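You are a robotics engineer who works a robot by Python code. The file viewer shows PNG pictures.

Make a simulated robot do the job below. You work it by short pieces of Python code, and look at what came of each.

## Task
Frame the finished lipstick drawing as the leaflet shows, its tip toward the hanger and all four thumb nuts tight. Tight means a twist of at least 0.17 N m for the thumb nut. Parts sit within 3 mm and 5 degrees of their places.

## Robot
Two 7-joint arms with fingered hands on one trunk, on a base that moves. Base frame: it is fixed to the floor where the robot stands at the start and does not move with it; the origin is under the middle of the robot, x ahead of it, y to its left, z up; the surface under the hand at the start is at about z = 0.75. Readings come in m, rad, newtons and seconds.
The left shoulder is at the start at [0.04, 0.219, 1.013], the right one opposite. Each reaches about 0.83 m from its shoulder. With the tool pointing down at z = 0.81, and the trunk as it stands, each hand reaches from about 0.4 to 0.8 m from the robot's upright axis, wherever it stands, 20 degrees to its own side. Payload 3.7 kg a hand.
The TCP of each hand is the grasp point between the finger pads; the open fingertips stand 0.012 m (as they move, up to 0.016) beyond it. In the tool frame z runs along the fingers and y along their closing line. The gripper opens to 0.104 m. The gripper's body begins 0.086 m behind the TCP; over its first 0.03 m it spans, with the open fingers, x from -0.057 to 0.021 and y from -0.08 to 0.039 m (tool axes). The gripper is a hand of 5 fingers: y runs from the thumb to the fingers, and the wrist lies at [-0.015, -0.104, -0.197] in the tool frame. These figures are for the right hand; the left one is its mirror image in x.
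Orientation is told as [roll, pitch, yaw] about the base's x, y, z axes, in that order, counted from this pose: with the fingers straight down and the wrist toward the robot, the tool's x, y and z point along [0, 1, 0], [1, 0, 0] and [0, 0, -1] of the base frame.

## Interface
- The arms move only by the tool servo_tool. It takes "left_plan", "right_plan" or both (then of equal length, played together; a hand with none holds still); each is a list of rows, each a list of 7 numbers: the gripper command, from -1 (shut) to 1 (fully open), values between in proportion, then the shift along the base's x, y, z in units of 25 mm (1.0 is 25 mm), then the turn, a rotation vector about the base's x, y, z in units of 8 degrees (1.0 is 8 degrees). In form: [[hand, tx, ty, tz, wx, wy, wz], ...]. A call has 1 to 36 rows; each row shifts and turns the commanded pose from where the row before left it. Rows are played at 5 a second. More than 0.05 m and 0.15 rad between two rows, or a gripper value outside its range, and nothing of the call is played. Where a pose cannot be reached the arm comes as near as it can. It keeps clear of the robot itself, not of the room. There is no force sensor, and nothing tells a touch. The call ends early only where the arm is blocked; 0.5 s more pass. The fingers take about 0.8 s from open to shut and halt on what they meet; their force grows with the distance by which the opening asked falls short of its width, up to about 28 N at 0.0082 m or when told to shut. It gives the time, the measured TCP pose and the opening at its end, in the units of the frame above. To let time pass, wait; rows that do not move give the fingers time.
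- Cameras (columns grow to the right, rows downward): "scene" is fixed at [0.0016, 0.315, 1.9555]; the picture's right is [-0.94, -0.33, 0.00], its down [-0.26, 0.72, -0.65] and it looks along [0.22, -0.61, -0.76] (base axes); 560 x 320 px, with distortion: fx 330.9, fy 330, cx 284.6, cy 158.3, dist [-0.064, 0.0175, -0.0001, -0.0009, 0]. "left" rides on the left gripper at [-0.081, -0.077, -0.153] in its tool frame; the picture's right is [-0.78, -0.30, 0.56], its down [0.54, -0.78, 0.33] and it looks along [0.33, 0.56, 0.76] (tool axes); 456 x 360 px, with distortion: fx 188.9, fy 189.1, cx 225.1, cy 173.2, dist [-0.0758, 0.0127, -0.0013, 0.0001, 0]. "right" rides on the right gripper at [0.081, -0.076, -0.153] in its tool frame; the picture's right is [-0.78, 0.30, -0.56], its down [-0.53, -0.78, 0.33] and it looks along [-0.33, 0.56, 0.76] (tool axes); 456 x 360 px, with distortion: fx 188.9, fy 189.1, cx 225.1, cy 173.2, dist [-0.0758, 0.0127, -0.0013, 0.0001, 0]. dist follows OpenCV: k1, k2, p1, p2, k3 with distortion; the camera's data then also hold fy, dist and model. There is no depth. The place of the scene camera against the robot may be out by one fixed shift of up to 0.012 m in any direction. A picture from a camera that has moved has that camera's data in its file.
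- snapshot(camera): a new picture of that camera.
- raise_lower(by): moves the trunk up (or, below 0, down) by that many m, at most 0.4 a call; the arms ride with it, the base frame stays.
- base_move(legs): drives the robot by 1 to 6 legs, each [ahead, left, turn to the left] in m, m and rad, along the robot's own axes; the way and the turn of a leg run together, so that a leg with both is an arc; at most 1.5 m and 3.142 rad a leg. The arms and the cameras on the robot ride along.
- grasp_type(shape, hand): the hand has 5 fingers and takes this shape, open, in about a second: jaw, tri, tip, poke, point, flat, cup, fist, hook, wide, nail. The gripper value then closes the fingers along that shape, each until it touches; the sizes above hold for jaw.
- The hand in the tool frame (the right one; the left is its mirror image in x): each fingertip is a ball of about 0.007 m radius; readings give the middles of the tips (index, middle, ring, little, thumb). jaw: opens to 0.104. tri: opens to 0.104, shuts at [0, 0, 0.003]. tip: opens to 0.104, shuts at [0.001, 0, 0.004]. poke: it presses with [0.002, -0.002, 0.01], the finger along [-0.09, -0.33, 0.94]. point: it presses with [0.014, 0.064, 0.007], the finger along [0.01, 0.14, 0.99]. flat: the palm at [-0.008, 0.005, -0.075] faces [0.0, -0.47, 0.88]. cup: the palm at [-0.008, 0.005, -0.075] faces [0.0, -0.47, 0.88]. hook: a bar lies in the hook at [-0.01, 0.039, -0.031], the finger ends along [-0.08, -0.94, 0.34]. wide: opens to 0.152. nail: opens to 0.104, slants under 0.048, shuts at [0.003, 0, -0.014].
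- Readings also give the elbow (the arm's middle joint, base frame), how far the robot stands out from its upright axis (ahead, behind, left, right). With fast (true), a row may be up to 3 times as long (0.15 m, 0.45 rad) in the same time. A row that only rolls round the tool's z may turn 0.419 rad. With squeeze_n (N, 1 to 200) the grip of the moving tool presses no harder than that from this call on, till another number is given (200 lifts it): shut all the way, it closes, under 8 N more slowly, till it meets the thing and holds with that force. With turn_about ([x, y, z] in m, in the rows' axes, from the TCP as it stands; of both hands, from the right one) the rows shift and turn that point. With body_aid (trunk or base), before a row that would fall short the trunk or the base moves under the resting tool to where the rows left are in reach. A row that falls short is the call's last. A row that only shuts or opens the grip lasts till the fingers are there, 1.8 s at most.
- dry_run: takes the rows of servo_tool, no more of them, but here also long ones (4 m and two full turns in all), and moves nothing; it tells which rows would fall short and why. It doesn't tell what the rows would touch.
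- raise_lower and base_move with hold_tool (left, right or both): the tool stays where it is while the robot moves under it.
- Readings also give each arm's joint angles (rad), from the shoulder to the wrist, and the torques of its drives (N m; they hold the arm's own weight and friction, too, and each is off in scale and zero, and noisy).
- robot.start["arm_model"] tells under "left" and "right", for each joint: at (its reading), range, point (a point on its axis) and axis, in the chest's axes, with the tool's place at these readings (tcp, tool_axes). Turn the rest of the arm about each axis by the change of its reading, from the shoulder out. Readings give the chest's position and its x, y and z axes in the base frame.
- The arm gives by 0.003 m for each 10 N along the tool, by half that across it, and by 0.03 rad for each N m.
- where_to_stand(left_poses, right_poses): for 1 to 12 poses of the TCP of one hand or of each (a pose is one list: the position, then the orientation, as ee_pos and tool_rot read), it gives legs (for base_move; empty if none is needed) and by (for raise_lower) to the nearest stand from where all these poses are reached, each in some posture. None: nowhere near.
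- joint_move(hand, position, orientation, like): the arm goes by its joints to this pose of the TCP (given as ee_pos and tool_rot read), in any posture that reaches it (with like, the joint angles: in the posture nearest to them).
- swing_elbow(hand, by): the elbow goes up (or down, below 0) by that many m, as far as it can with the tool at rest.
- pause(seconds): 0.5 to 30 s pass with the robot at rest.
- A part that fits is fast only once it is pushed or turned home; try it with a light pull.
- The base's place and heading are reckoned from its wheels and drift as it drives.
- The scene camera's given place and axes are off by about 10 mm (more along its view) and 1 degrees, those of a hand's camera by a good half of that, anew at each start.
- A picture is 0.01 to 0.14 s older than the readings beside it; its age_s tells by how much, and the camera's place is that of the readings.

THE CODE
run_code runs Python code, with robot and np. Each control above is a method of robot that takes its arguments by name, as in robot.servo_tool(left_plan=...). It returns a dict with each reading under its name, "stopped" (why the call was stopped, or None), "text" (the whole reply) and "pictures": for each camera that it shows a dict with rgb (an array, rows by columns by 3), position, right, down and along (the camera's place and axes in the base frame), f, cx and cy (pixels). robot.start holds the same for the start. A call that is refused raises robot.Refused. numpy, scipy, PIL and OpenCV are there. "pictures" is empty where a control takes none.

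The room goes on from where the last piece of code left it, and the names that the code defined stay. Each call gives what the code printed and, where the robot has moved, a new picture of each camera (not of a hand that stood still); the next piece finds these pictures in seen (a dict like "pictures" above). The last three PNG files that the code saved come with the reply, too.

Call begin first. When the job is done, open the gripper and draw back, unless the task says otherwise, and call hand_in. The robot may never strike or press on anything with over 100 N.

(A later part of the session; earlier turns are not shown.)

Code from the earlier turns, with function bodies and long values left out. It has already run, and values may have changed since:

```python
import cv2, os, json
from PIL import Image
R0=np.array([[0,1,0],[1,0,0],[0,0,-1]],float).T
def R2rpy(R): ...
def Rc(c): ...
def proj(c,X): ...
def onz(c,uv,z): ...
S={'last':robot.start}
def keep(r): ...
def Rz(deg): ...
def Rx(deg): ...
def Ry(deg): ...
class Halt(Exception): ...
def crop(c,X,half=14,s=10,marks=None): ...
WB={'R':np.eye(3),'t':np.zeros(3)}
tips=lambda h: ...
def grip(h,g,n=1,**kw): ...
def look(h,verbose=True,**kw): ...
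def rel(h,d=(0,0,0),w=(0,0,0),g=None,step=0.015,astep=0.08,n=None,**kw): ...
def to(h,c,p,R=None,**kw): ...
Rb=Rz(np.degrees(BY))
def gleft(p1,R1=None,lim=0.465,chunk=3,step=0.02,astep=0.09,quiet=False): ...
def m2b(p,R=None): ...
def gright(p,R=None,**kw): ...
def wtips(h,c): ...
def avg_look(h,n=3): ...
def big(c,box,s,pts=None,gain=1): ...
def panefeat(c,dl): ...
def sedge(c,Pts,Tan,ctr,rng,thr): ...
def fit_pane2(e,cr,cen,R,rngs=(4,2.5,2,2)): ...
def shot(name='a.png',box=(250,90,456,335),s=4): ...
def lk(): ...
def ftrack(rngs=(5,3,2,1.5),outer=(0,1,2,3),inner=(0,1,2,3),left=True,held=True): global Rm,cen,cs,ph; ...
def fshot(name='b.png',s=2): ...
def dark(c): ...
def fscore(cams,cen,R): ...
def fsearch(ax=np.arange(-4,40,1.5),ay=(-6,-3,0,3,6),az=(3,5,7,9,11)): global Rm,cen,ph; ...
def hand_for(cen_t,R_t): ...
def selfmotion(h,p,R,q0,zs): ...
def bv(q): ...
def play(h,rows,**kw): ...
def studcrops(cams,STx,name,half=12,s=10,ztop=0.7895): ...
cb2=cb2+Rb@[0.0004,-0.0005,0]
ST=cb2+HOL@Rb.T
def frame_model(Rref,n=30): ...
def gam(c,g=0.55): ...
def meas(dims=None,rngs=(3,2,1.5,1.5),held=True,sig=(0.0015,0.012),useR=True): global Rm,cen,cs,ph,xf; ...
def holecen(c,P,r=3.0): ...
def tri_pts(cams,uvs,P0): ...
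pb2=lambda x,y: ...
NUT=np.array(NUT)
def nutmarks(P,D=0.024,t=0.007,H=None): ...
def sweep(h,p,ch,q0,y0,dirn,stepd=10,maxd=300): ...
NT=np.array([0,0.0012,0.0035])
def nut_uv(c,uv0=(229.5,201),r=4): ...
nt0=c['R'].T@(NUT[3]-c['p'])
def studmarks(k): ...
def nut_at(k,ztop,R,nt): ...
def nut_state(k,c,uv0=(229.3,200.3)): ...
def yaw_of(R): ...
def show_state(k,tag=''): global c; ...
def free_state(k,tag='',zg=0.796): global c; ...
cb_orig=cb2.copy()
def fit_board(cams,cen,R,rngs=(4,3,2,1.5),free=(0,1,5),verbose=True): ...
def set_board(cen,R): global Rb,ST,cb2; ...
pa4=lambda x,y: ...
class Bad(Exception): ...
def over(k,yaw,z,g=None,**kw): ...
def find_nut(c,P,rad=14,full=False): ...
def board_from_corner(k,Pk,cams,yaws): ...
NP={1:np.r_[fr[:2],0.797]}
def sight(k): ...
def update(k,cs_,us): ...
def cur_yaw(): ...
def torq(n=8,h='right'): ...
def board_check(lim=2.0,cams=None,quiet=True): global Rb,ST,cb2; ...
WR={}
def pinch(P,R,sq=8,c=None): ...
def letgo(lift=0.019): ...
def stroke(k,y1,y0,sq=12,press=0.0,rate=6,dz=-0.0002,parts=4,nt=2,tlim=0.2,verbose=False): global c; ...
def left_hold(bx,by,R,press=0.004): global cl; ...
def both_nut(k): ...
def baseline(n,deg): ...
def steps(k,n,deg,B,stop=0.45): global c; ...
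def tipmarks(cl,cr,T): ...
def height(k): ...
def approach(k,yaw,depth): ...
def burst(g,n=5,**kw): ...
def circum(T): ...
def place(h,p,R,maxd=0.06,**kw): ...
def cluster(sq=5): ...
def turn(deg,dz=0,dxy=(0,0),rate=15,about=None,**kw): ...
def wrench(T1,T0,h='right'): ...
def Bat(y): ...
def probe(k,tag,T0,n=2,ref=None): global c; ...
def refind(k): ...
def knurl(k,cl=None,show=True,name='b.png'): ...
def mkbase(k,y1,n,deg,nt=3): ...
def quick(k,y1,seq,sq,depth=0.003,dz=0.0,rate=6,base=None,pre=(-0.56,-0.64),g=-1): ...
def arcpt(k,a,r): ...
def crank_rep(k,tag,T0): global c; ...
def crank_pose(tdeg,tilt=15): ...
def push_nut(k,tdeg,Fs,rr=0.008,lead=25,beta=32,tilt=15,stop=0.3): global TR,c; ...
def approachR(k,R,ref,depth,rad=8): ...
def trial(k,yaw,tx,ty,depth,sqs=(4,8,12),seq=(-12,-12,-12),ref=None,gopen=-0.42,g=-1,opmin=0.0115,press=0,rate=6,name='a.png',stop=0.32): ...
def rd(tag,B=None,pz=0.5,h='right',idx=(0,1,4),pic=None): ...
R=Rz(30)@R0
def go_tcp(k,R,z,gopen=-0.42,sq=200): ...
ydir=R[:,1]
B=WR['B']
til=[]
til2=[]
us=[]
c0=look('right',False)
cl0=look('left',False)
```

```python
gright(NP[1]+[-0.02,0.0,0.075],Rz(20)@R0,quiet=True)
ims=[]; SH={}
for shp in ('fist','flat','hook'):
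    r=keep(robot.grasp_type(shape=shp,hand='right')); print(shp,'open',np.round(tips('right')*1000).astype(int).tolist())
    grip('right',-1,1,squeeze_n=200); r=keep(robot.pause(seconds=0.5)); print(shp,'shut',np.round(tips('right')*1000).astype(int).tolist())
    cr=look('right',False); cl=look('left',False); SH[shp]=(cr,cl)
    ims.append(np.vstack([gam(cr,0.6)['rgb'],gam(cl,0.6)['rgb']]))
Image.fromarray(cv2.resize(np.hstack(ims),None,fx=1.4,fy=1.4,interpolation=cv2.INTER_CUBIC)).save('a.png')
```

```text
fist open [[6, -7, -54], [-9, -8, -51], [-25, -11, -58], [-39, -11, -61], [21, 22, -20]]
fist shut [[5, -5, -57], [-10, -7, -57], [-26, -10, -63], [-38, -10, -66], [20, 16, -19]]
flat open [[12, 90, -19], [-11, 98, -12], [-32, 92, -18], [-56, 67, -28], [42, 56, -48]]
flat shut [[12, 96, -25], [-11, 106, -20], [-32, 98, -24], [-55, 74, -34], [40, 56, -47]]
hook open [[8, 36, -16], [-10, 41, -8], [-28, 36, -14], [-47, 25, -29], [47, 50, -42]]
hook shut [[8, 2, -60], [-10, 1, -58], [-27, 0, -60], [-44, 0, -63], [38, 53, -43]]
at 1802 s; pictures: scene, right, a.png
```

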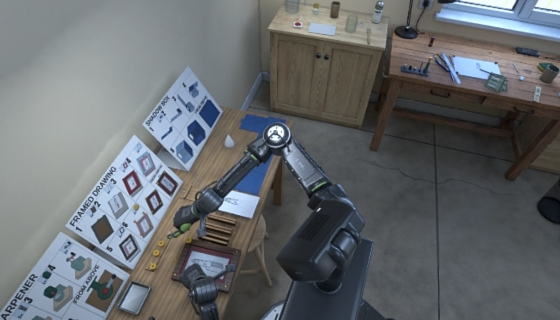

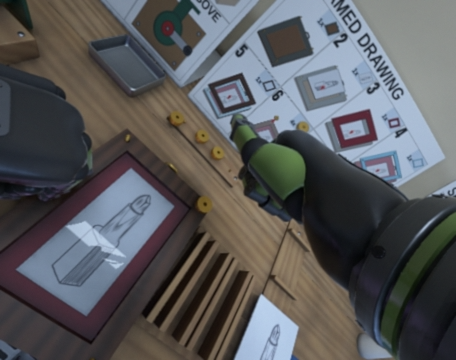

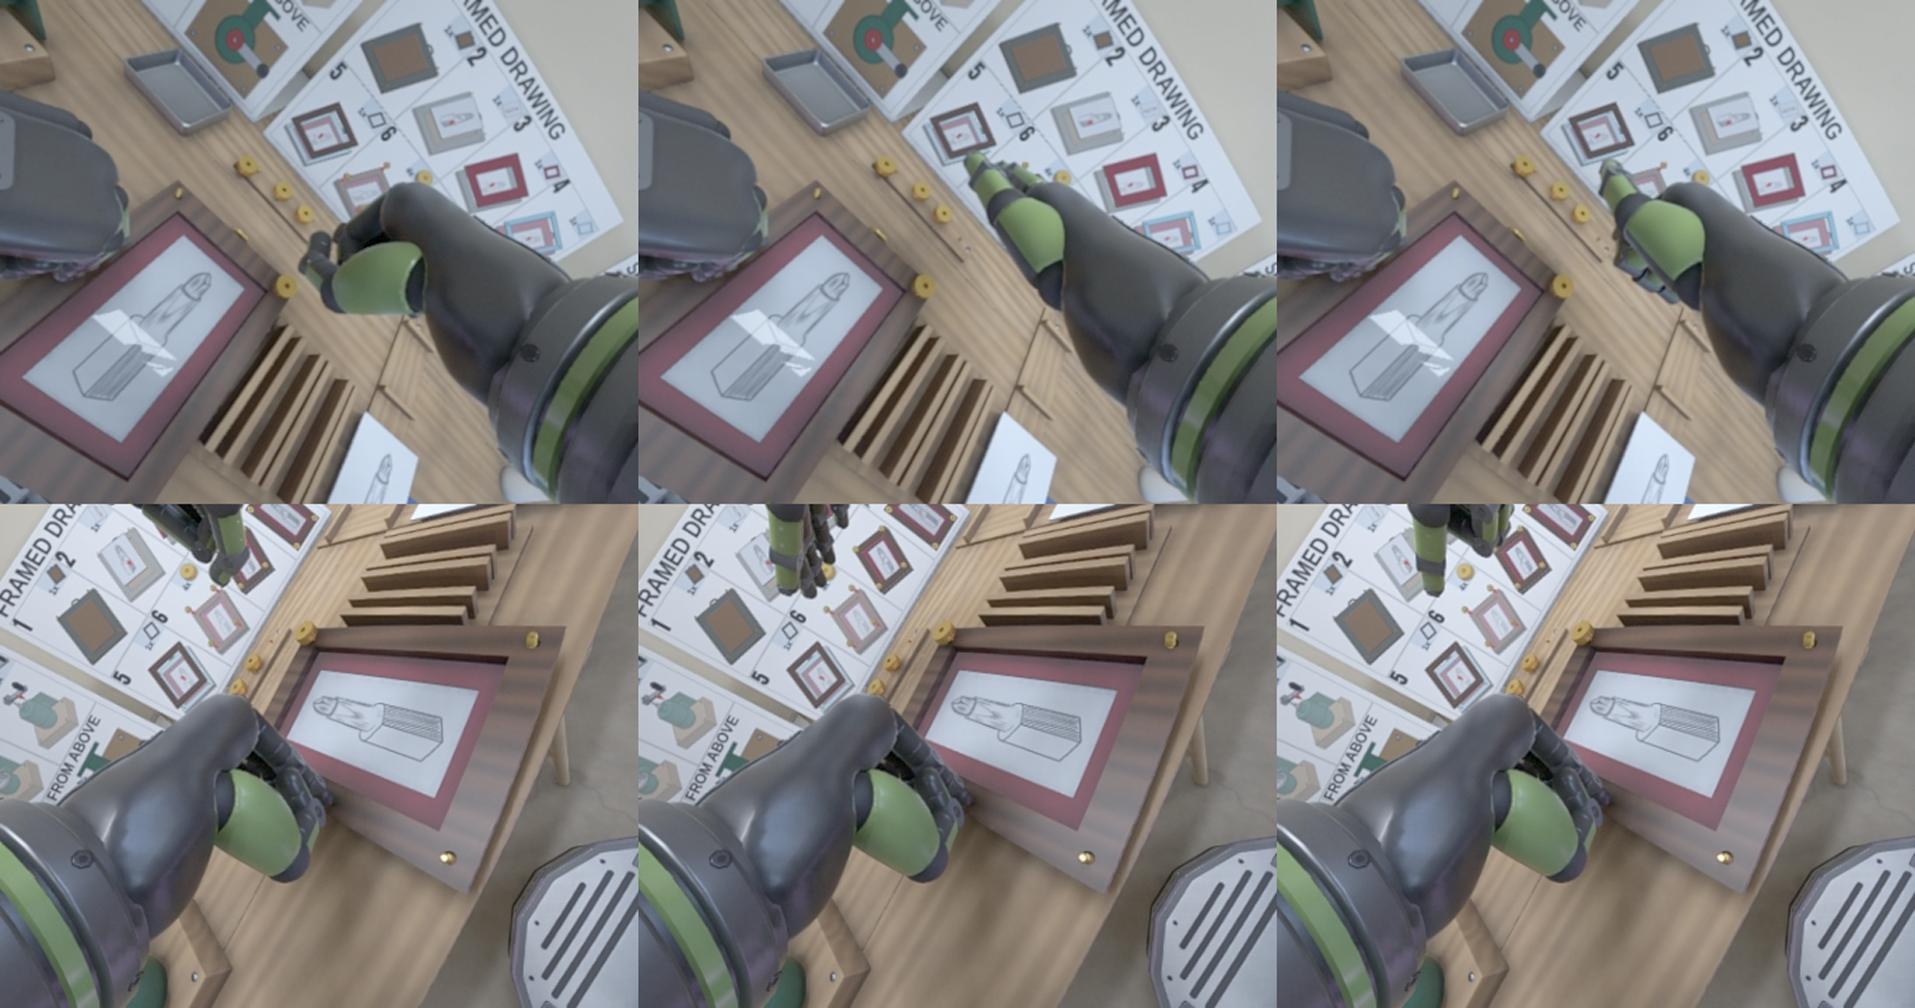

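```python
def gridview(cl,cr,plane,x0=0,s=4,half=60,ctr=(0,0.02,-0.04),ext=0.075):
    # rectify left picture on a tool plane
    n=600; a=np.linspace(-ext,ext,n); A,Bm=np.meshgrid(a,a)
    if plane=='yz': Pt=np.c_[np.full(n*n,x0),ctr[1]-A.ravel(),ctr[2]+Bm.ravel()]
    elif plane=='xz': Pt=np.c_[ctr[0]+A.ravel(),np.full(n*n,x0),ctr[2]+Bm.ravel()]
    else: Pt=np.c_[ctr[0]+A.ravel(),ctr[1]-Bm.ravel(),np.full(n*n,x0)]
    uv=proj(cl,cr['p']+Pt@cr['R'].T).astype(np.float32)
    im=cv2.remap(gam(cl,0.5)['rgb'],uv[:,0].reshape(n,n),uv[:,1].reshape(n,n),cv2.INTER_CUBIC)
    def px(P):
        if plane=='yz': q=(ctr[1]-P[1],P[2]-ctr[2])
        elif plane=='xz': q=(P[0]-ctr[0],P[2]-ctr[2])
        else: q=(P[0]-ctr[0],ctr[1]-P[1])
        return tuple(int(round((v+ext)/2/ext*(n-1))) for v in q)
    for v in np.arange(-0.12,0.121,0.02):
        q=px([v,v,v]); cv2.line(im,(q[0],0),(q[0],12),(255,255,0),1); cv2.putText(im,'%d'%round(v*1000),(q[0]-10,26),0,0.4,(255,255,0),1)
        cv2.line(im,(0,q[1]),(12,q[1]),(255,255,0),1); cv2.putText(im,'%d'%round(v*1000),(14,q[1]+4),0,0.4,(255,255,0),1)
        for v2 in np.arange(-0.12,0.121,0.02): cv2.circle(im,(q[0],px([v2,v2,v2])[1]),1,(255,255,0),-1)
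    for t in tips('right'):
        q=proj(cl,np.array([cr['p']+cr['R']@t]))[0]; j=np.argmin(np.linalg.norm(uv-q,axis=1)); cv2.circle(im,(int(j%n),int(j//n)),3,(255,0,0),-1)
    return im
ims=[]; HK=[]
for yaw,tx,ty,pl,x0 in ((68,0,-20,'yz',0.008),(120,0,0,'xz',0.025),(-22,20,0,'xz',0.0)):
    Rr=Rz(yaw)@R0@Rx(tx)@Ry(ty); P=np.array([0.46,-0.085,0.86])
    try: gright(P-Rr@np.array([0,0.02,-0.03]),Rr,quiet=True,astep=0.12)
    except Halt as e: print('halt',e)
    cr=look('right',False); cl=look('left',False); HK.append((cl,cr)); print('cam in tool',np.round(cr['R'].T@(np.array(cl['position'])-cr['p']),3))
    ims.append(gridview(cl,cr,pl,x0))
Image.fromarray(np.hstack(ims)).save('a.png')
```

```text
cam in tool [ 0.169  0.023 -0.179]
cam in tool [ 0.126  0.186 -0.112]
cam in tool [ 0.003 -0.204 -0.033]
at 1822 s; pictures: scene, right, a.png
```

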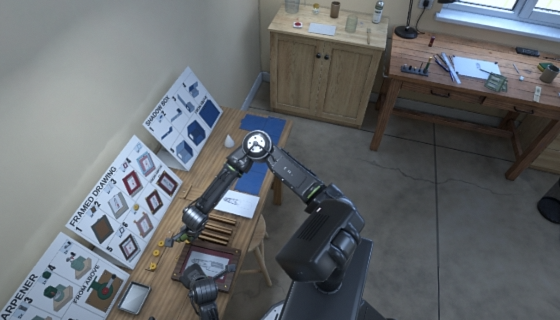

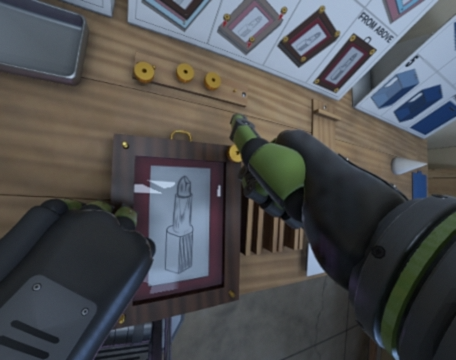

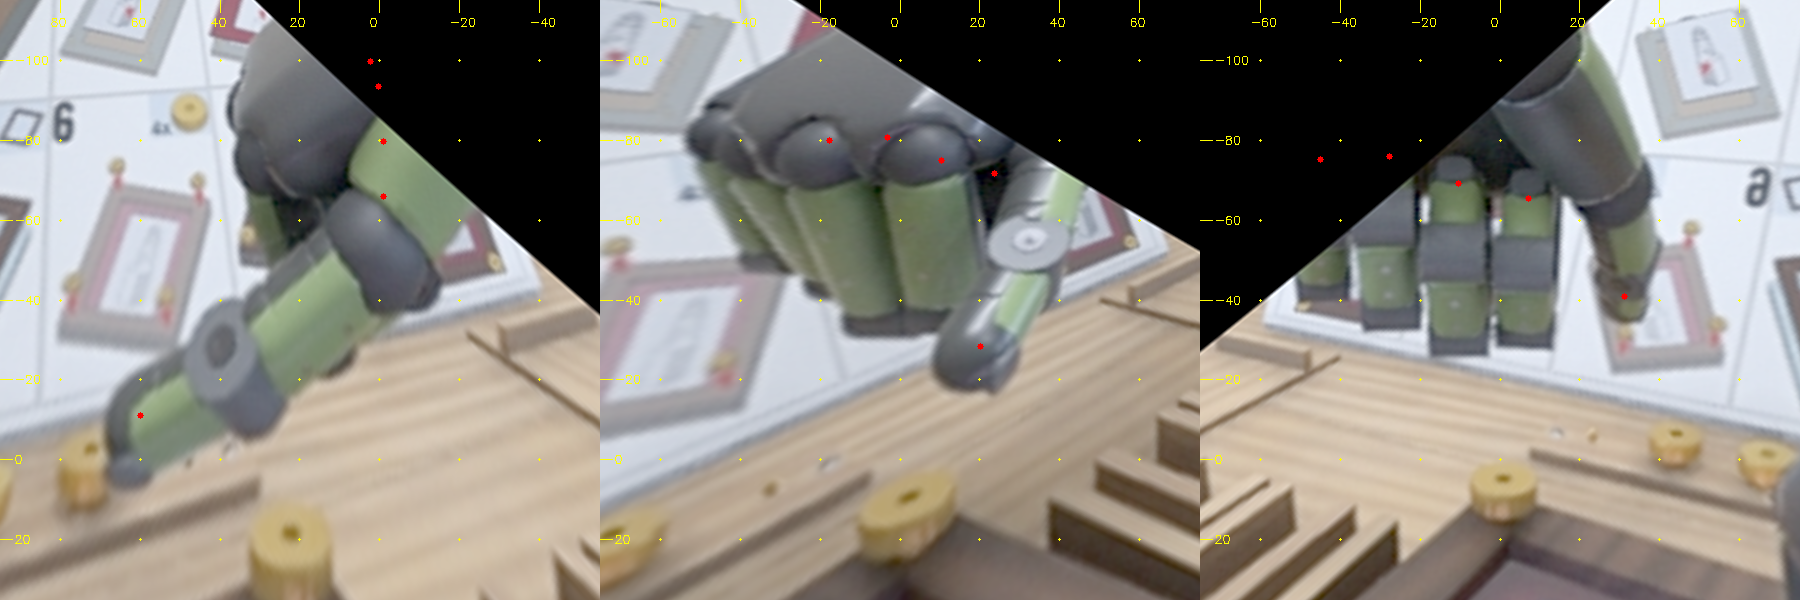

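```python
KN=np.array([-0.0028,0.0185,-0.0265]); WR['ref']=KN
RK=lambda y: Rz(y)@R0@Ry(-3)
print('index minus middle height',(RK(0)@np.array([0.0165,0,-0.0015]))[2])
R=RK(30)
gright(NP[1]+[0,0,0.05]-R@KN+R@np.array([-0.03,0,0]),R,quiet=True,astep=0.12)
c=look('right',False)
try: Q=onz(c,find_nut(c,NP[1],10),NP[1][2]).ravel(); print('nut',Q,NP[1]); NP[1]=Q
except Bad as e: print(e)
gright(NP[1]+[0,0,0.02]-R@KN,R,quiet=True)
c=place('right',NP[1]+[0,0,0.006]-R@KN,R,tol=0.0006)
B=torq(4).mean(0); WR['p0']=np.array(S['last']['right_ee_pos']); til=[]
def lv(k=1,half=32,s=4): return crop(gam(look('left',False),0.6),NP[k]+[0,0,0.008],half,s)
for i in range(6):
    rel('right',[0,0,-0.002],n=1); r,w=rd('-%d'%(2*i+2),B,idx=(0,1)); til.append(lv())
    if w[2]<-7: break
Image.fromarray(np.hstack(til)).save('a.png')
```

```text
index minus middle height 0.0006344010241232874
nut [ 0.4962 -0.099   0.7938] [ 0.4969 -0.0989  0.7938]
placed err mm [ 1.1 -0.1  0.7] deg 0.21
-2      t1841.6 dp [ 0.2  0.2 -2.4] yaw 29.5 op 0.0 F [0 0 0] tw 0.04 tips [[7.2, -1.0, -65.3], [-10.1, -3.5, -68.5]]
-4      t1844.7 dp [-0.8 -0.7 -5.4] yaw 29.5 op 0.0 F [ 0 -1  0] tw -0.04 tips [[7.2, -1.0, -65.3], [-10.1, -3.5, -68.5]]
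-6      t1847.6 dp [ 0.5  0.6 -5.6] yaw 29.5 op 0.0 F [ 0  0 -3] tw 0.04 tips [[7.2, -1.0, -65.3], [-10.1, -3.5, -68.5]]
-8      t1850.1 dp [-1.1  1.  -5.8] yaw 29.6 op 0.0 F [-1 -1 -5] tw -0.02 tips [[7.2, -1.0, -65.3], [-10.1, -3.5, -68.5]]
-10     t1852.9 dp [ 1.1  1.7 -6.1] yaw 29.6 op 0.0 F [-4 -1 -8] tw 0.16 tips [[7.2, -1.0, -65.3], [-10.1, -3.5, -68.5]]
at 1853 s; pictures: scene, right, a.png
```

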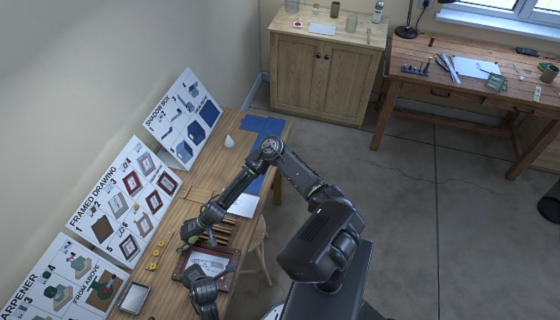

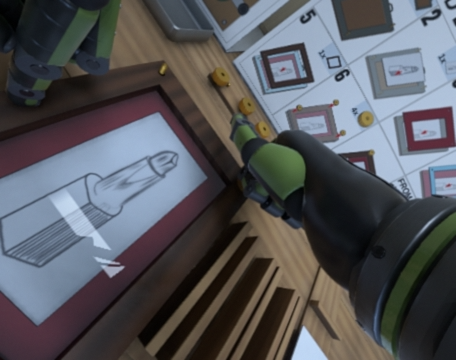

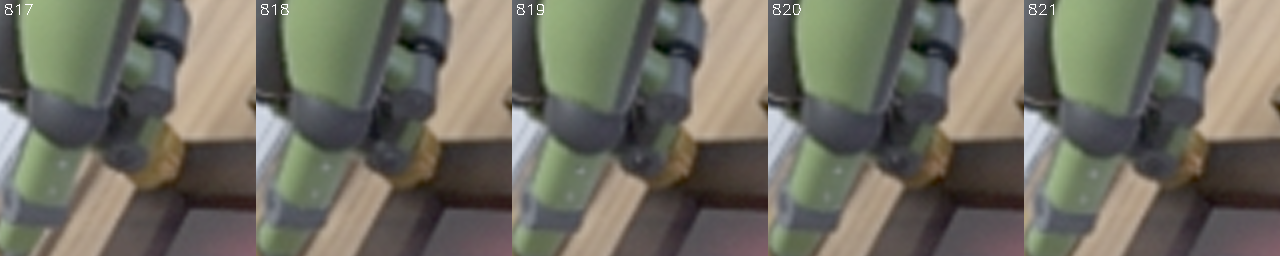

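```python
cr=look('right',False); cl=look('left',False)
print('cam in tool',np.round(cr['R'].T@(np.array(cl['position'])-cr['p']),3),'nut in tool',np.round(cr['R'].T@(NP[1]-cr['p'])*1000,1))
im=gridview(cl,cr,'yz',0.013,ctr=(0,0.02,-0.04),ext=0.04)
a=np.linspace(0,2*np.pi,24,endpoint=False); ring=NP[1]+0.0113*np.c_[np.cos(a),np.sin(a),0*a]
im2=crop(gam(cl,0.5),NP[1]+[0,0,0.005],25,12,marks=np.vstack([ring,ring-[0,0,0.009],cr['p']+np.array([[x,0.0185,-0.033] for x in np.linspace(-0.019,0.013,9)])@cr['R'].T]))
Image.fromarray(np.hstack([im,im2])).save('a.png')
```

```text
cam in tool [ 0.187 -0.132 -0.184] nut in tool [ -3.2  18.9 -26. ]
at 1858 s; pictures: a.png
```

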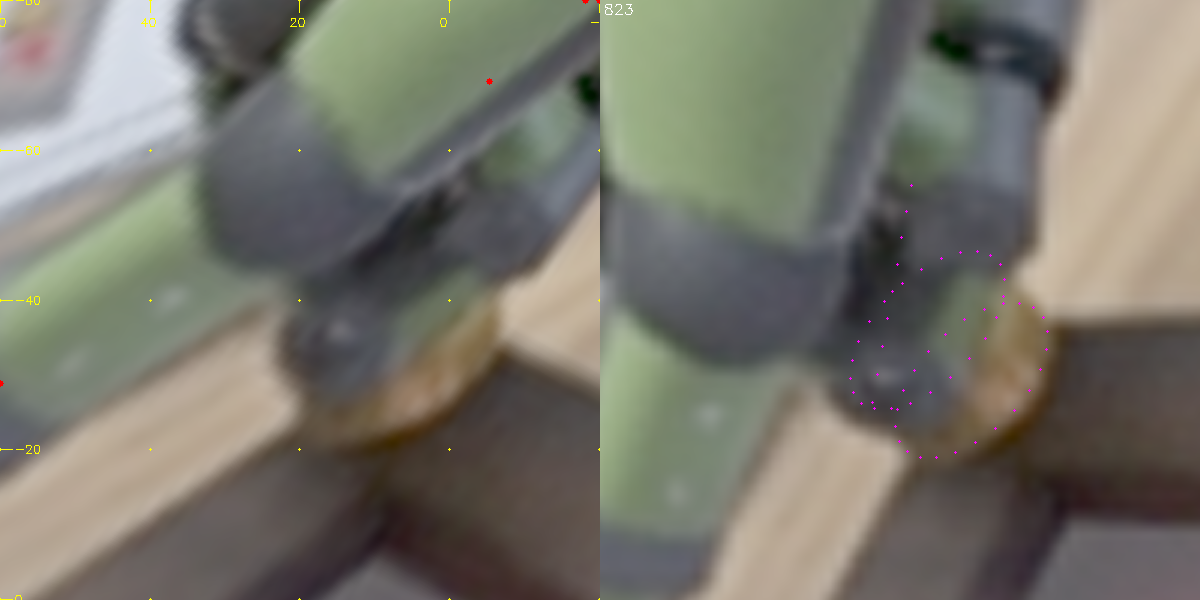

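```python
til=[]
def rdn(tag,B,n=3,h='right'):
    T=torq(n,h).mean(0); r=S['last']; w=wrench(T,B,h); p=np.array(r[h+'_ee_pos'])
    print('%-6s dp %s yaw %.1f F %s M %s tw %.2f t7 %.2f'%(tag,np.round((p-WR['p0'])*1000,1),np.degrees(r[h+'_tool_rot'][2]),np.round(w[:3],1),np.round(w[3:5],2),-w[5],(T-B)[6])); return r,w
for i in range(5):
    rel('right',[0,0,-0.0025],n=1); r,w=rdn('p%d'%i,B); til.append(lv())
    if w[2]<-24 or r['right_ee_pos'][2]-WR['p0'][2]<-0.009: break
print(np.round(tips('right')*1000).astype(int).tolist())
Image.fromarray(np.hstack(til)).save('a.png')
```

```text
p0     dp [ 1.3  1.5 -6.4] yaw 29.6 F [ -4.7  -1.8 -11.1] M [-0.01  0.02] tw 0.08 t7 -0.07
p1     dp [ 1.5  1.8 -6.8] yaw 29.6 F [ -5.2  -1.6 -12.1] M [-0.03  0.02] tw 0.09 t7 -0.08
p2     dp [ 2.4  1.3 -7.5] yaw 29.5 F [ -6.   -1.5 -16.6] M [-0.03  0.02] tw 0.16 t7 -0.07
p3     dp [ 2.   3.9 -8. ] yaw 29.6 F [ -7.4  -2.3 -18.1] M [-0.04  0.03] tw 0.15 t7 -0.11
p4     dp [ 4.   4.5 -9.4] yaw 29.7 F [ -8.9  -3.  -21.8] M [-0.05  0.05] tw 0.11 t7 -0.19
[[8, -1, -66], [-10, -3, -70], [-27, -5, -75], [-44, -4, -74], [39, 53, -44]]
at 1883 s; pictures: scene, right, a.png
```

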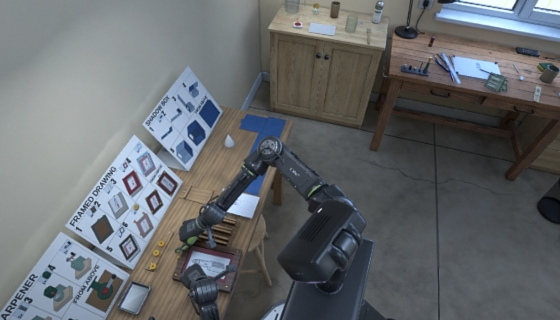

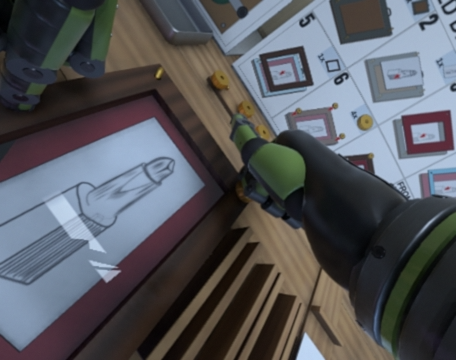

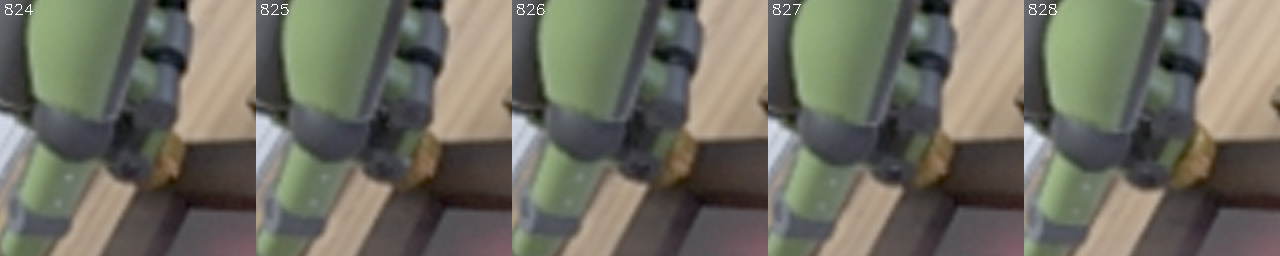

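```python
rel('right',[0,0,0.035],step=0.008)
keep(robot.grasp_type(shape='tri',hand='right')); grip('right',-0.3,1)
R=Rz(-10)@R0
gright(np.array([0.53,-0.10,0.815]),R,quiet=True,astep=0.12)
c0=look('right',False); rows=[[],[],[]]; raw=[]
for i in range(9):
    robot.pause(seconds=0.5)
    c=dict(c0); c['rgb']=robot.snapshot(camera='right')['pictures']['right']['rgb']; c.pop('fl',None); raw.append(c['rgb'])
    for j,P in enumerate((NP[1],NUT[2],NUT[1])): rows[j].append(crop(gam(c,0.6),np.array(P)-[0,0,0.004],18,6))
Image.fromarray(np.vstack([np.hstack(r) for r in rows])).save('a.png')
raw=np.array(raw,float); raw/=raw.mean((1,2,3),keepdims=True); sd=raw.std(0).mean(2)
Image.fromarray(cv2.resize(np.clip(sd*2000,0,255).astype(np.uint8),None,fx=2,fy=2)).save('b.png')
```

```text
at 1895 s; pictures: scene, right, a.png, b.png
```

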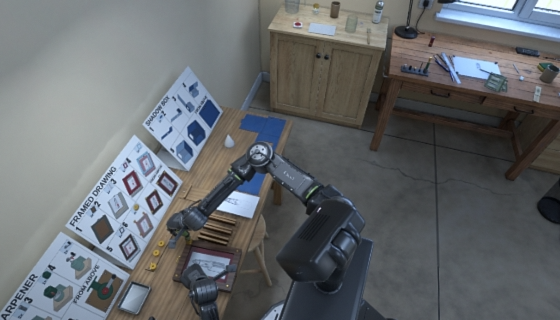

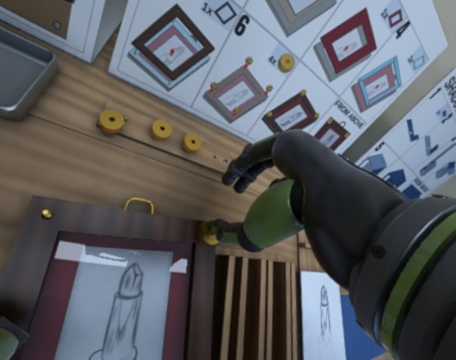

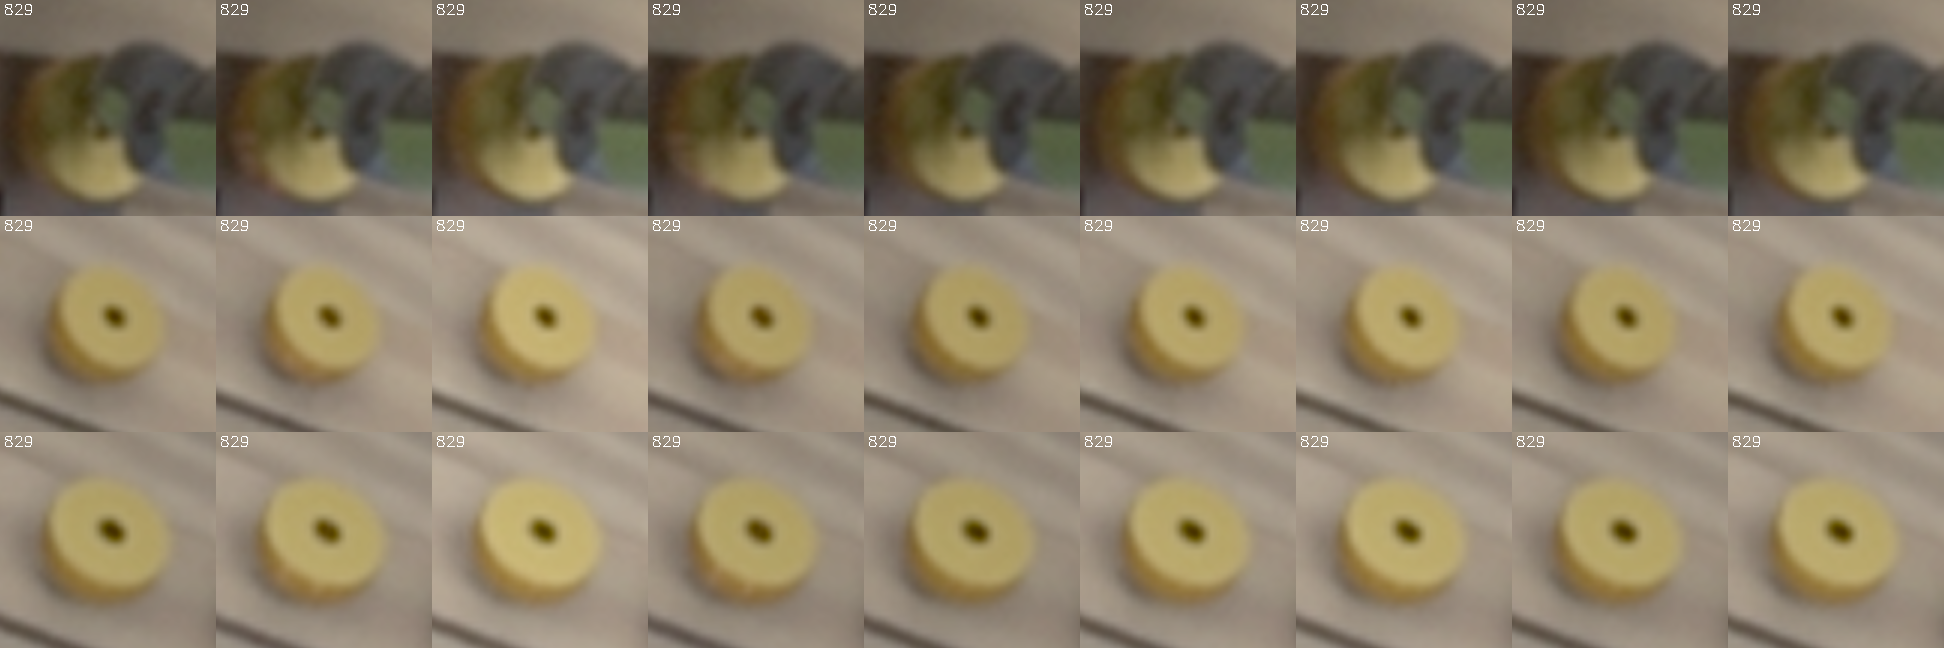

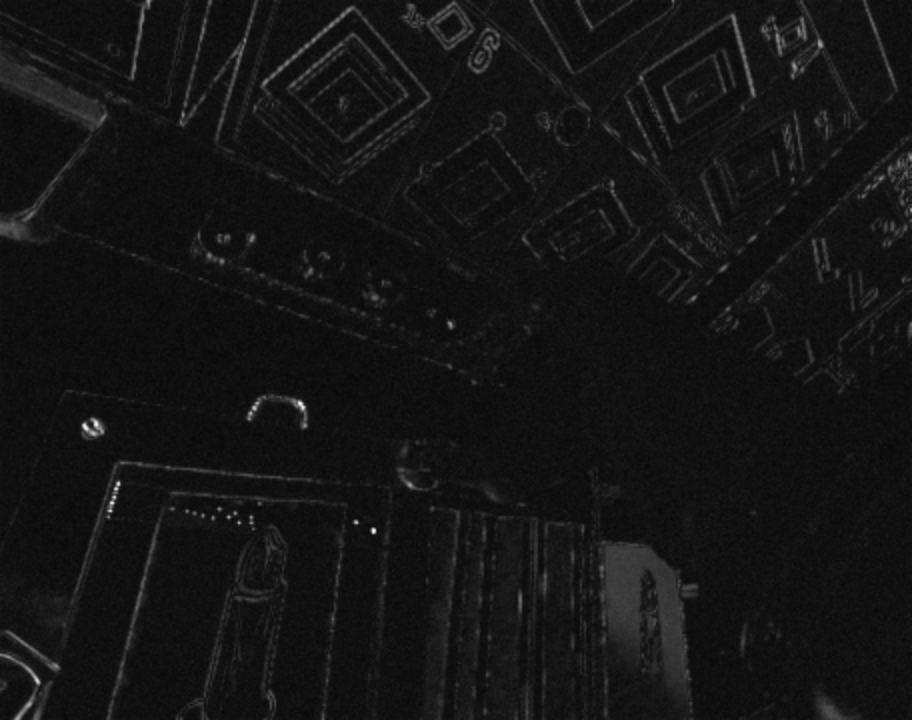

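```python
gright(np.array([0.50,-0.16,0.88]),Rz(10)@R0,quiet=True,astep=0.12)
print(board_check(),cb2)
for i in range(7):
    d=Rb@np.array([0.0008,0.005,0]); rel('left',WB['R'].T@d,n=1); cb2=cb2+d*(0.8 if i else 0.2)
    y,dy=board_check(); cl=look('left',False); tip=wtips('left',cl)[0]
    print(i,np.round(cb2*1000,1),'yaw %.1f'%y,'tip in board',np.round(Rb.T@(tip-cb2)*1000,1))
    if cb2[1]>cb_orig[1]-0.002 or (Rb.T@(tip-cb2))[1]>0.0775: break
```

```text
(np.float64(9.386474509237267), np.float64(1.6281868481368127)) [ 0.387  -0.0462  0.7643]
0 [386.8 -46.2 764.3] yaw 9.4 tip in board [ 3.4 72.2 21.2]
1 [386.9 -45.8 764.3] yaw 9.4 tip in board [ 2.3 73.7 21.5]
2 [386.8 -46.3 764.3] yaw 9.4 tip in board [ 0.1 83.  23. ]
at 1899 s; pictures: scene, right, left
```

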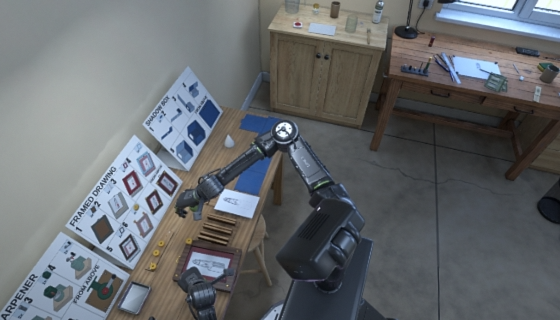

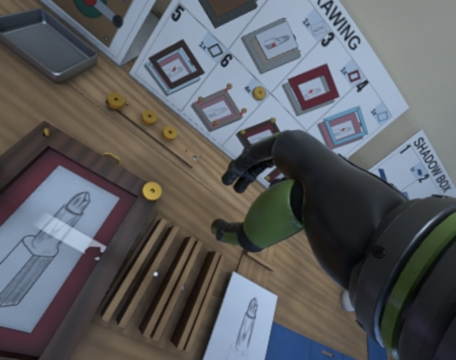

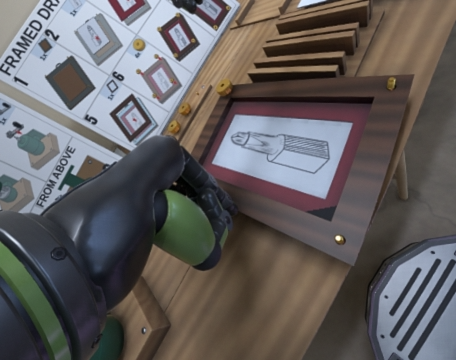

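```python
rel('left',[0,0,0.04],step=0.008)
gleft(np.array([0.42,0.15,0.90]),Rz(-35)@R0,quiet=True)
cr=look('right',False); cl=look('left',False); print(board_check(cams=[cr]),cb2,Rb[:2,0])
P=cb2+Rb@[-0.108-0.016,0,0]; P[2]=0.772
for yaw in (0,30,60,90):
    Rr=Rz(yaw)@R0
    print(yaw,robot.where_to_stand(right_poses=[list(map(float,np.r_[m2b(P),R2rpy(WB['R'].T@Rr)]))])['text'][:200])
print(P)
```

```text
(np.float64(9.48113601733235), np.float64(0.08627140837369396)) [ 0.3877 -0.0462  0.7643] [0.9863 0.1647]
0 legs: []
by: 0.0
30 legs: []
by: 0.0
60 legs: []
by: 0.0
90 legs: []
by: 0.0
[ 0.2654 -0.0666  0.772 ]
at 1903 s; pictures: scene, left
```

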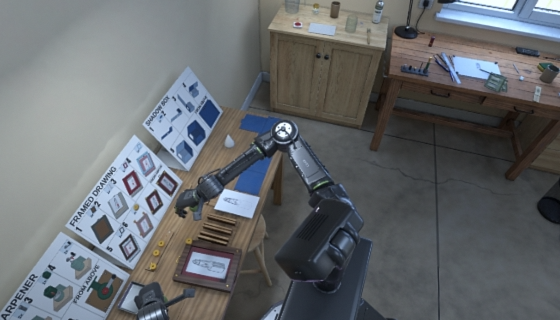

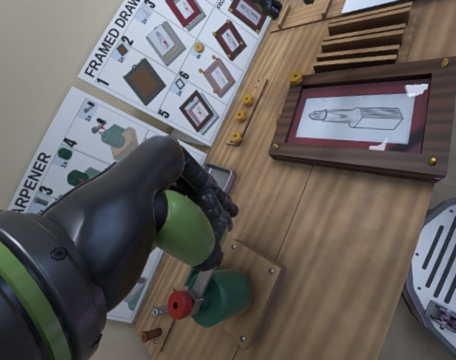

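```python
keep(robot.grasp_type(shape='poke',hand='right')); grip('right',-1,1,squeeze_n=200)
Rr=Rz(80)@R0; tp=tips('right')[0]; print(tp)
P=cb2+Rb@[-0.108-0.016,-0.046,0]; P[2]=0.763
gright(np.array([0.36,-0.14,0.87]),Rz(50)@R0,quiet=True,astep=0.12)
gright(P+[0,0,0.05]-Rr@tp,Rr,quiet=True,astep=0.12)
c=look('right'); print(wtips('right',c)[0],P)
```

```text
[ 0.0031 -0.0013  0.0018]
loc 840 inl 68 / 73 med 0.39 e [ 0.7 -0.3  0.4 -1.1 -1.1 -2.7]
 tcp(map) [ 0.2749 -0.1142  0.8165] rpy [-0.    0.07 80.13]  read [ 0.2763 -0.1139  0.817 ]
[ 0.272  -0.1138  0.8133] [ 0.2729 -0.112   0.763 ]
at 1910 s; pictures: scene, right
```

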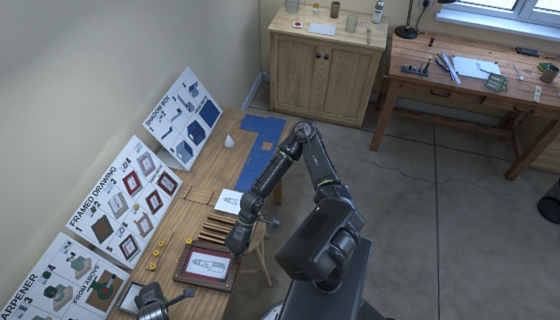

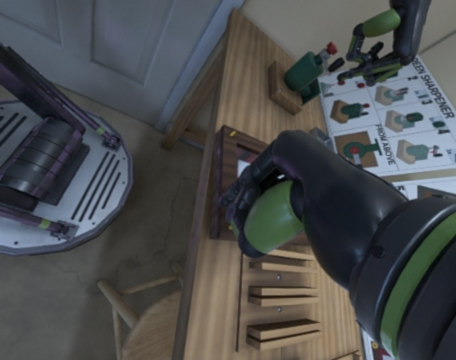

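```python
P[2]=0.773
to('right',c,P-Rr@tp,Rr,step=0.008)
dirn=np.array([np.cos(np.radians(33)),np.sin(np.radians(33)),0])
for i in range(9):
    rel('right',WB['R'].T@dirn*0.005,n=1); cr=look('right',False); tip=wtips('right',cr)[0]
    pen=(Rb.T@(tip-cb2))[0]+0.108+0.007
    if pen>0: cb2=cb2+dirn*pen
    y,dy=board_check(cams=[cr])
    print(i,np.round(cb2*1000,1),'yaw %.1f'%y,'tip in board',np.round(Rb.T@(tip-cb2)*1000,1))
    if cb2[0]>cb_orig[0]-0.002: break
rel('right',-WB['R'].T@dirn*0.01,n=1); rel('right',[0,0,0.06],step=0.012)
```

```text
0 [387.1 -45.9 764.3] yaw 9.6 tip in board [-117.7  -42.9    6.3]
1 [387.7 -46.  764.3] yaw 9.3 tip in board [-115.6  -41.     5.6]
2 [388.5 -45.8 764.3] yaw 9.7 tip in board [-115.3  -40.5    8.1]
3 [393.3 -44.  764.3] yaw 9.9 tip in board [-114.3  -37.1    8.1]
4 [399.2 -42.1 764.3] yaw 10.4 tip in board [-114.8  -33.3    5.5]
5 [402.3 -41.2 764.3] yaw 10.6 tip in board [-114.6  -32.2    6.1]
6 [406.9 -39.6 764.3] yaw 10.6 tip in board [-117.1  -32.5    8.8]
7 [409.9 -38.4 764.3] yaw 10.8 tip in board [-115.5  -32.9    8.9]
at 1919 s; pictures: scene, right
```

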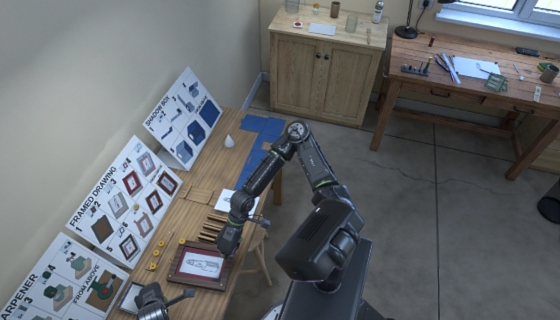

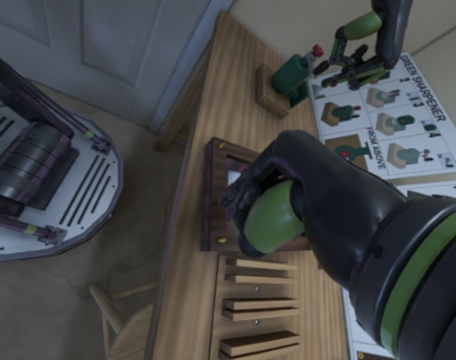

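```python
print('nt0',nt0,'NT',NT)
gright(np.array([0.40,-0.12,0.87]),Rz(45)@R0,quiet=True,astep=0.12)
keep(robot.grasp_type(shape='tri',hand='right')); grip('right',-0.3,1,squeeze_n=6)
def pick_nut(j,yaw=15):
    R=Rz(yaw)@R0; key='n%d'%j; NP[key]=np.array(NUT[j],float)
    gright(NP[key]+[-0.01,0,0.06]-R@NT,R,quiet=True,astep=0.12)
    gright(NP[key]+[0,0,0.02]-R@NT,R,quiet=True); refind(key); print('nut',NP[key],NUT[j])
    c,e=approachR(key,R,NT,0.0042); print('err',np.round(e*1000,1))
    grip('right',-1,1,squeeze_n=6); print('op',S['last']['right_opening']); grip('right',-1,1,squeeze_n=10); c1=look('right',False)
    rel('right',[0,0,0.016],step=0.004); rel('right',[0,0,0.03],step=0.008); c2=avg_look('right',2)
    uv=nut_uv(c2,(229.3,200.3)); print('op',S['last']['right_opening'],'hole px',uv,np.round(tips('right')[[0,1,4]]*1000,1).tolist())
    Image.fromarray(np.hstack([big(gam(x,0.6),(190,165,270,240),6) for x in (c,c1,c2)])).save('a.png')
    return uv,c2
uv,c2=pick_nut(2)
```

```text
nt0 [ 0.0004  0.0009 -0.001 ] NT [0.     0.0012 0.0035]
nut [ 0.5968 -0.057   0.7713] [ 0.597  -0.0568  0.7713]
err [-0.4 -0.2 -0.2]
op 0.0154
op 0.0158 hole px [228.9363 200.1182] [[8.5, 16.4, 2.7], [-8.9, 13.7, 4.2], [-0.2, -16.0, 2.9]]
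at 1934 s; pictures: scene, right, a.png
```

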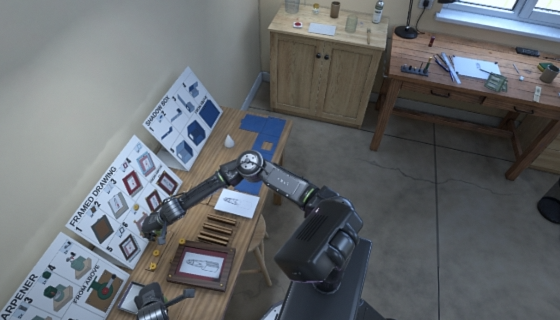

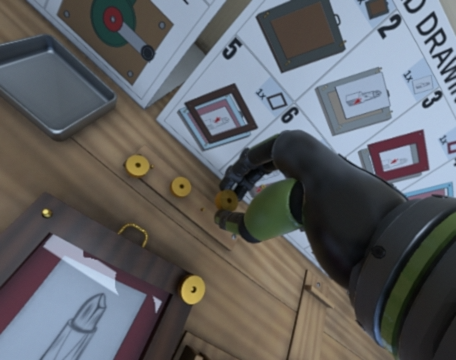

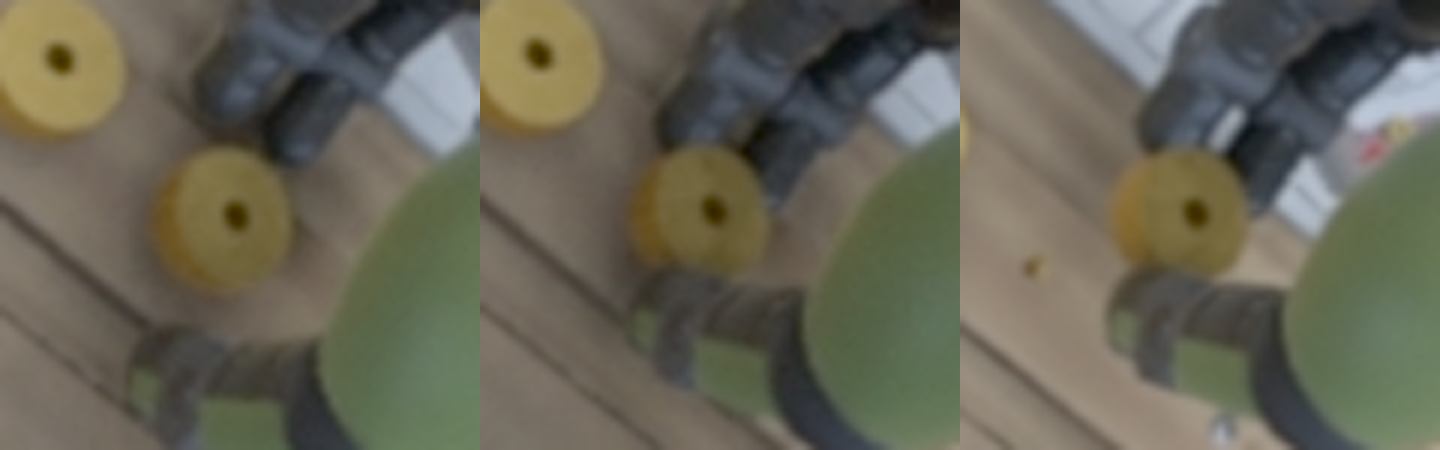

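```python
k=3; VS=[]
gright(np.array([0.45,-0.10,0.86]),Rz(20)@R0,quiet=True,astep=0.1)
for yaw in (0,90):
    R=Rz(yaw)@R0
    gright(nut_at(k,0.822,R,nt0),R,quiet=True,astep=0.1); VS.append(avg_look('right',2))
print(board_check(cams=VS),cb2,ST[k])
cl=look('left',False)
Image.fromarray(np.hstack([crop(gam(c,0.6),np.r_[ST[k,:2],0.787],20,14,marks=studmarks(k)) for c in VS+[cl]])).save('a.png')
```

```text
(np.float64(10.828397954888437), np.float64(0.032321516281877294)) [ 0.4099 -0.0385  0.7643] [ 0.3291 -0.1222  0.7643]
at 1942 s; pictures: scene, right, a.png
```

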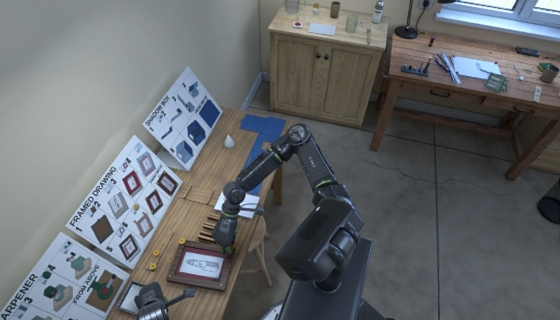

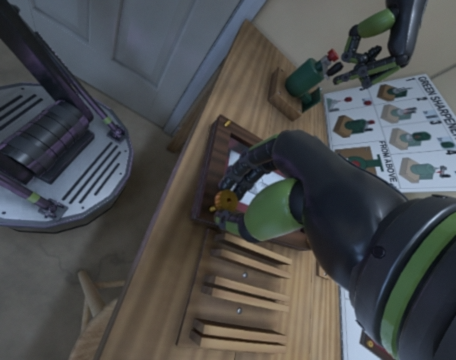

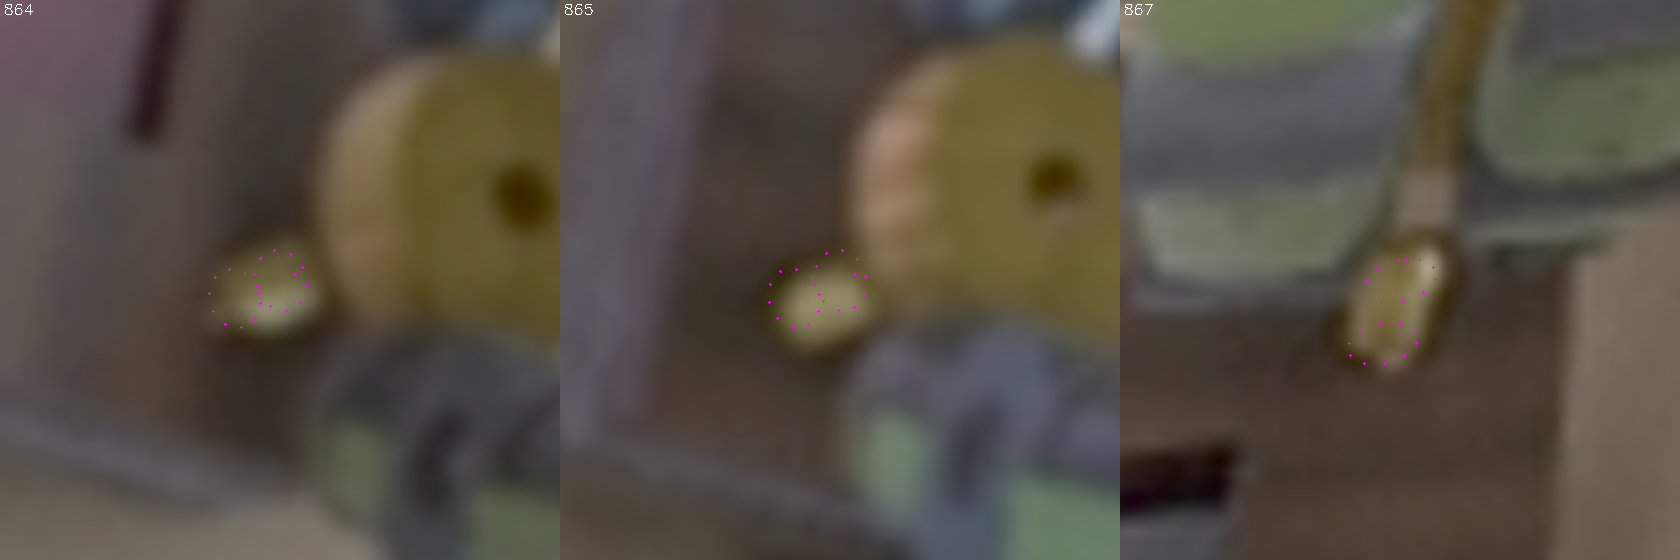

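```python
R=Rz(90)@R0; ST[k,:2]+=[0.0004,-0.0006]
grip('right',-1,1,squeeze_n=8)
c=place('right',nut_at(k,0.806,R,nt0),R,tol=0.0004,n=4)
B=torq(3).mean(0); WR['ref']=NT; WR['p0']=np.array(S['last']['right_ee_pos']); til=[]; til2=[]
for i in range(7):
    c=look('right',False); e=nut_at(k,0.8,R,nt0)-c['p']; e[2]=0
    rel('right',WB['R'].T@(0.5*e+[0,0,-0.0015]),n=1); c=look('right',False); w=wrench(np.array(S['last']['right_joint torques']),B)
    uv,z,res=nut_state(k,c); print(i,'tcp z %.1f'%(c['p'][2]*1000),'top %.1f'%((c['p']+c['R']@nt0)[2]*1000),'xy err',np.round(e[:2]*1000,1),'uv',np.round(uv,1),'z by sight %.1f res %.1f'%(z*1000,res),'F',np.round(w[:3]),'op %.1f'%(S['last']['right_opening']*1000))
    til.append(big(gam(c,0.6),(205,175,255,225),5)); til2.append(crop(gam(look('left',False),0.6),np.r_[ST[k,:2],0.792],25,5))
    if w[2]<-4 or np.linalg.norm(uv-[229,200.1])>1.5: break
Image.fromarray(np.vstack([np.hstack(til),np.hstack(til2)])).save('a.png')
```

```text
placed err mm [ 1.8 -0.2 -0. ] deg 0.33
0 tcp z 802.8 top 803.8 xy err [ 1.6 -0.1] uv [228.6 199.6] z by sight 803.9 res 0.9 F [ 1.  0. -1.] op 17.0
1 tcp z 802.3 top 803.3 xy err [ 0.  -0.2] uv [228.6 199.6] z by sight 803.1 res 0.6 F [-0.  0.  1.] op 17.0
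2 tcp z 801.2 top 802.2 xy err [-0.1  0.1] uv [228.8 199.7] z by sight 801.6 res 1.1 F [-1.  1. -3.] op 16.9
3 tcp z 798.1 top 799.1 xy err [ 0.7 -0. ] uv [228.6 200.3] z by sight 798.1 res 0.0 F [-1.  1.  0.] op 15.6
4 tcp z 797.5 top 798.4 xy err [0.2 0.3] uv [228.4 200.9] z by sight 798.8 res 0.8 F [-1.  1.  1.] op 15.7
5 tcp z 796.7 top 797.7 xy err [-1.1 -0.4] uv [228.5 200.8] z by sight 796.8 res 0.1 F [-2.  2. -2.] op 14.1
6 tcp z 795.8 top 796.8 xy err [ 0.1 -0.4] uv [229.  200.3] z by sight 797.8 res 0.4 F [-1.  1. -5.] op 16.2
at 1951 s; pictures: scene, right, a.png
```

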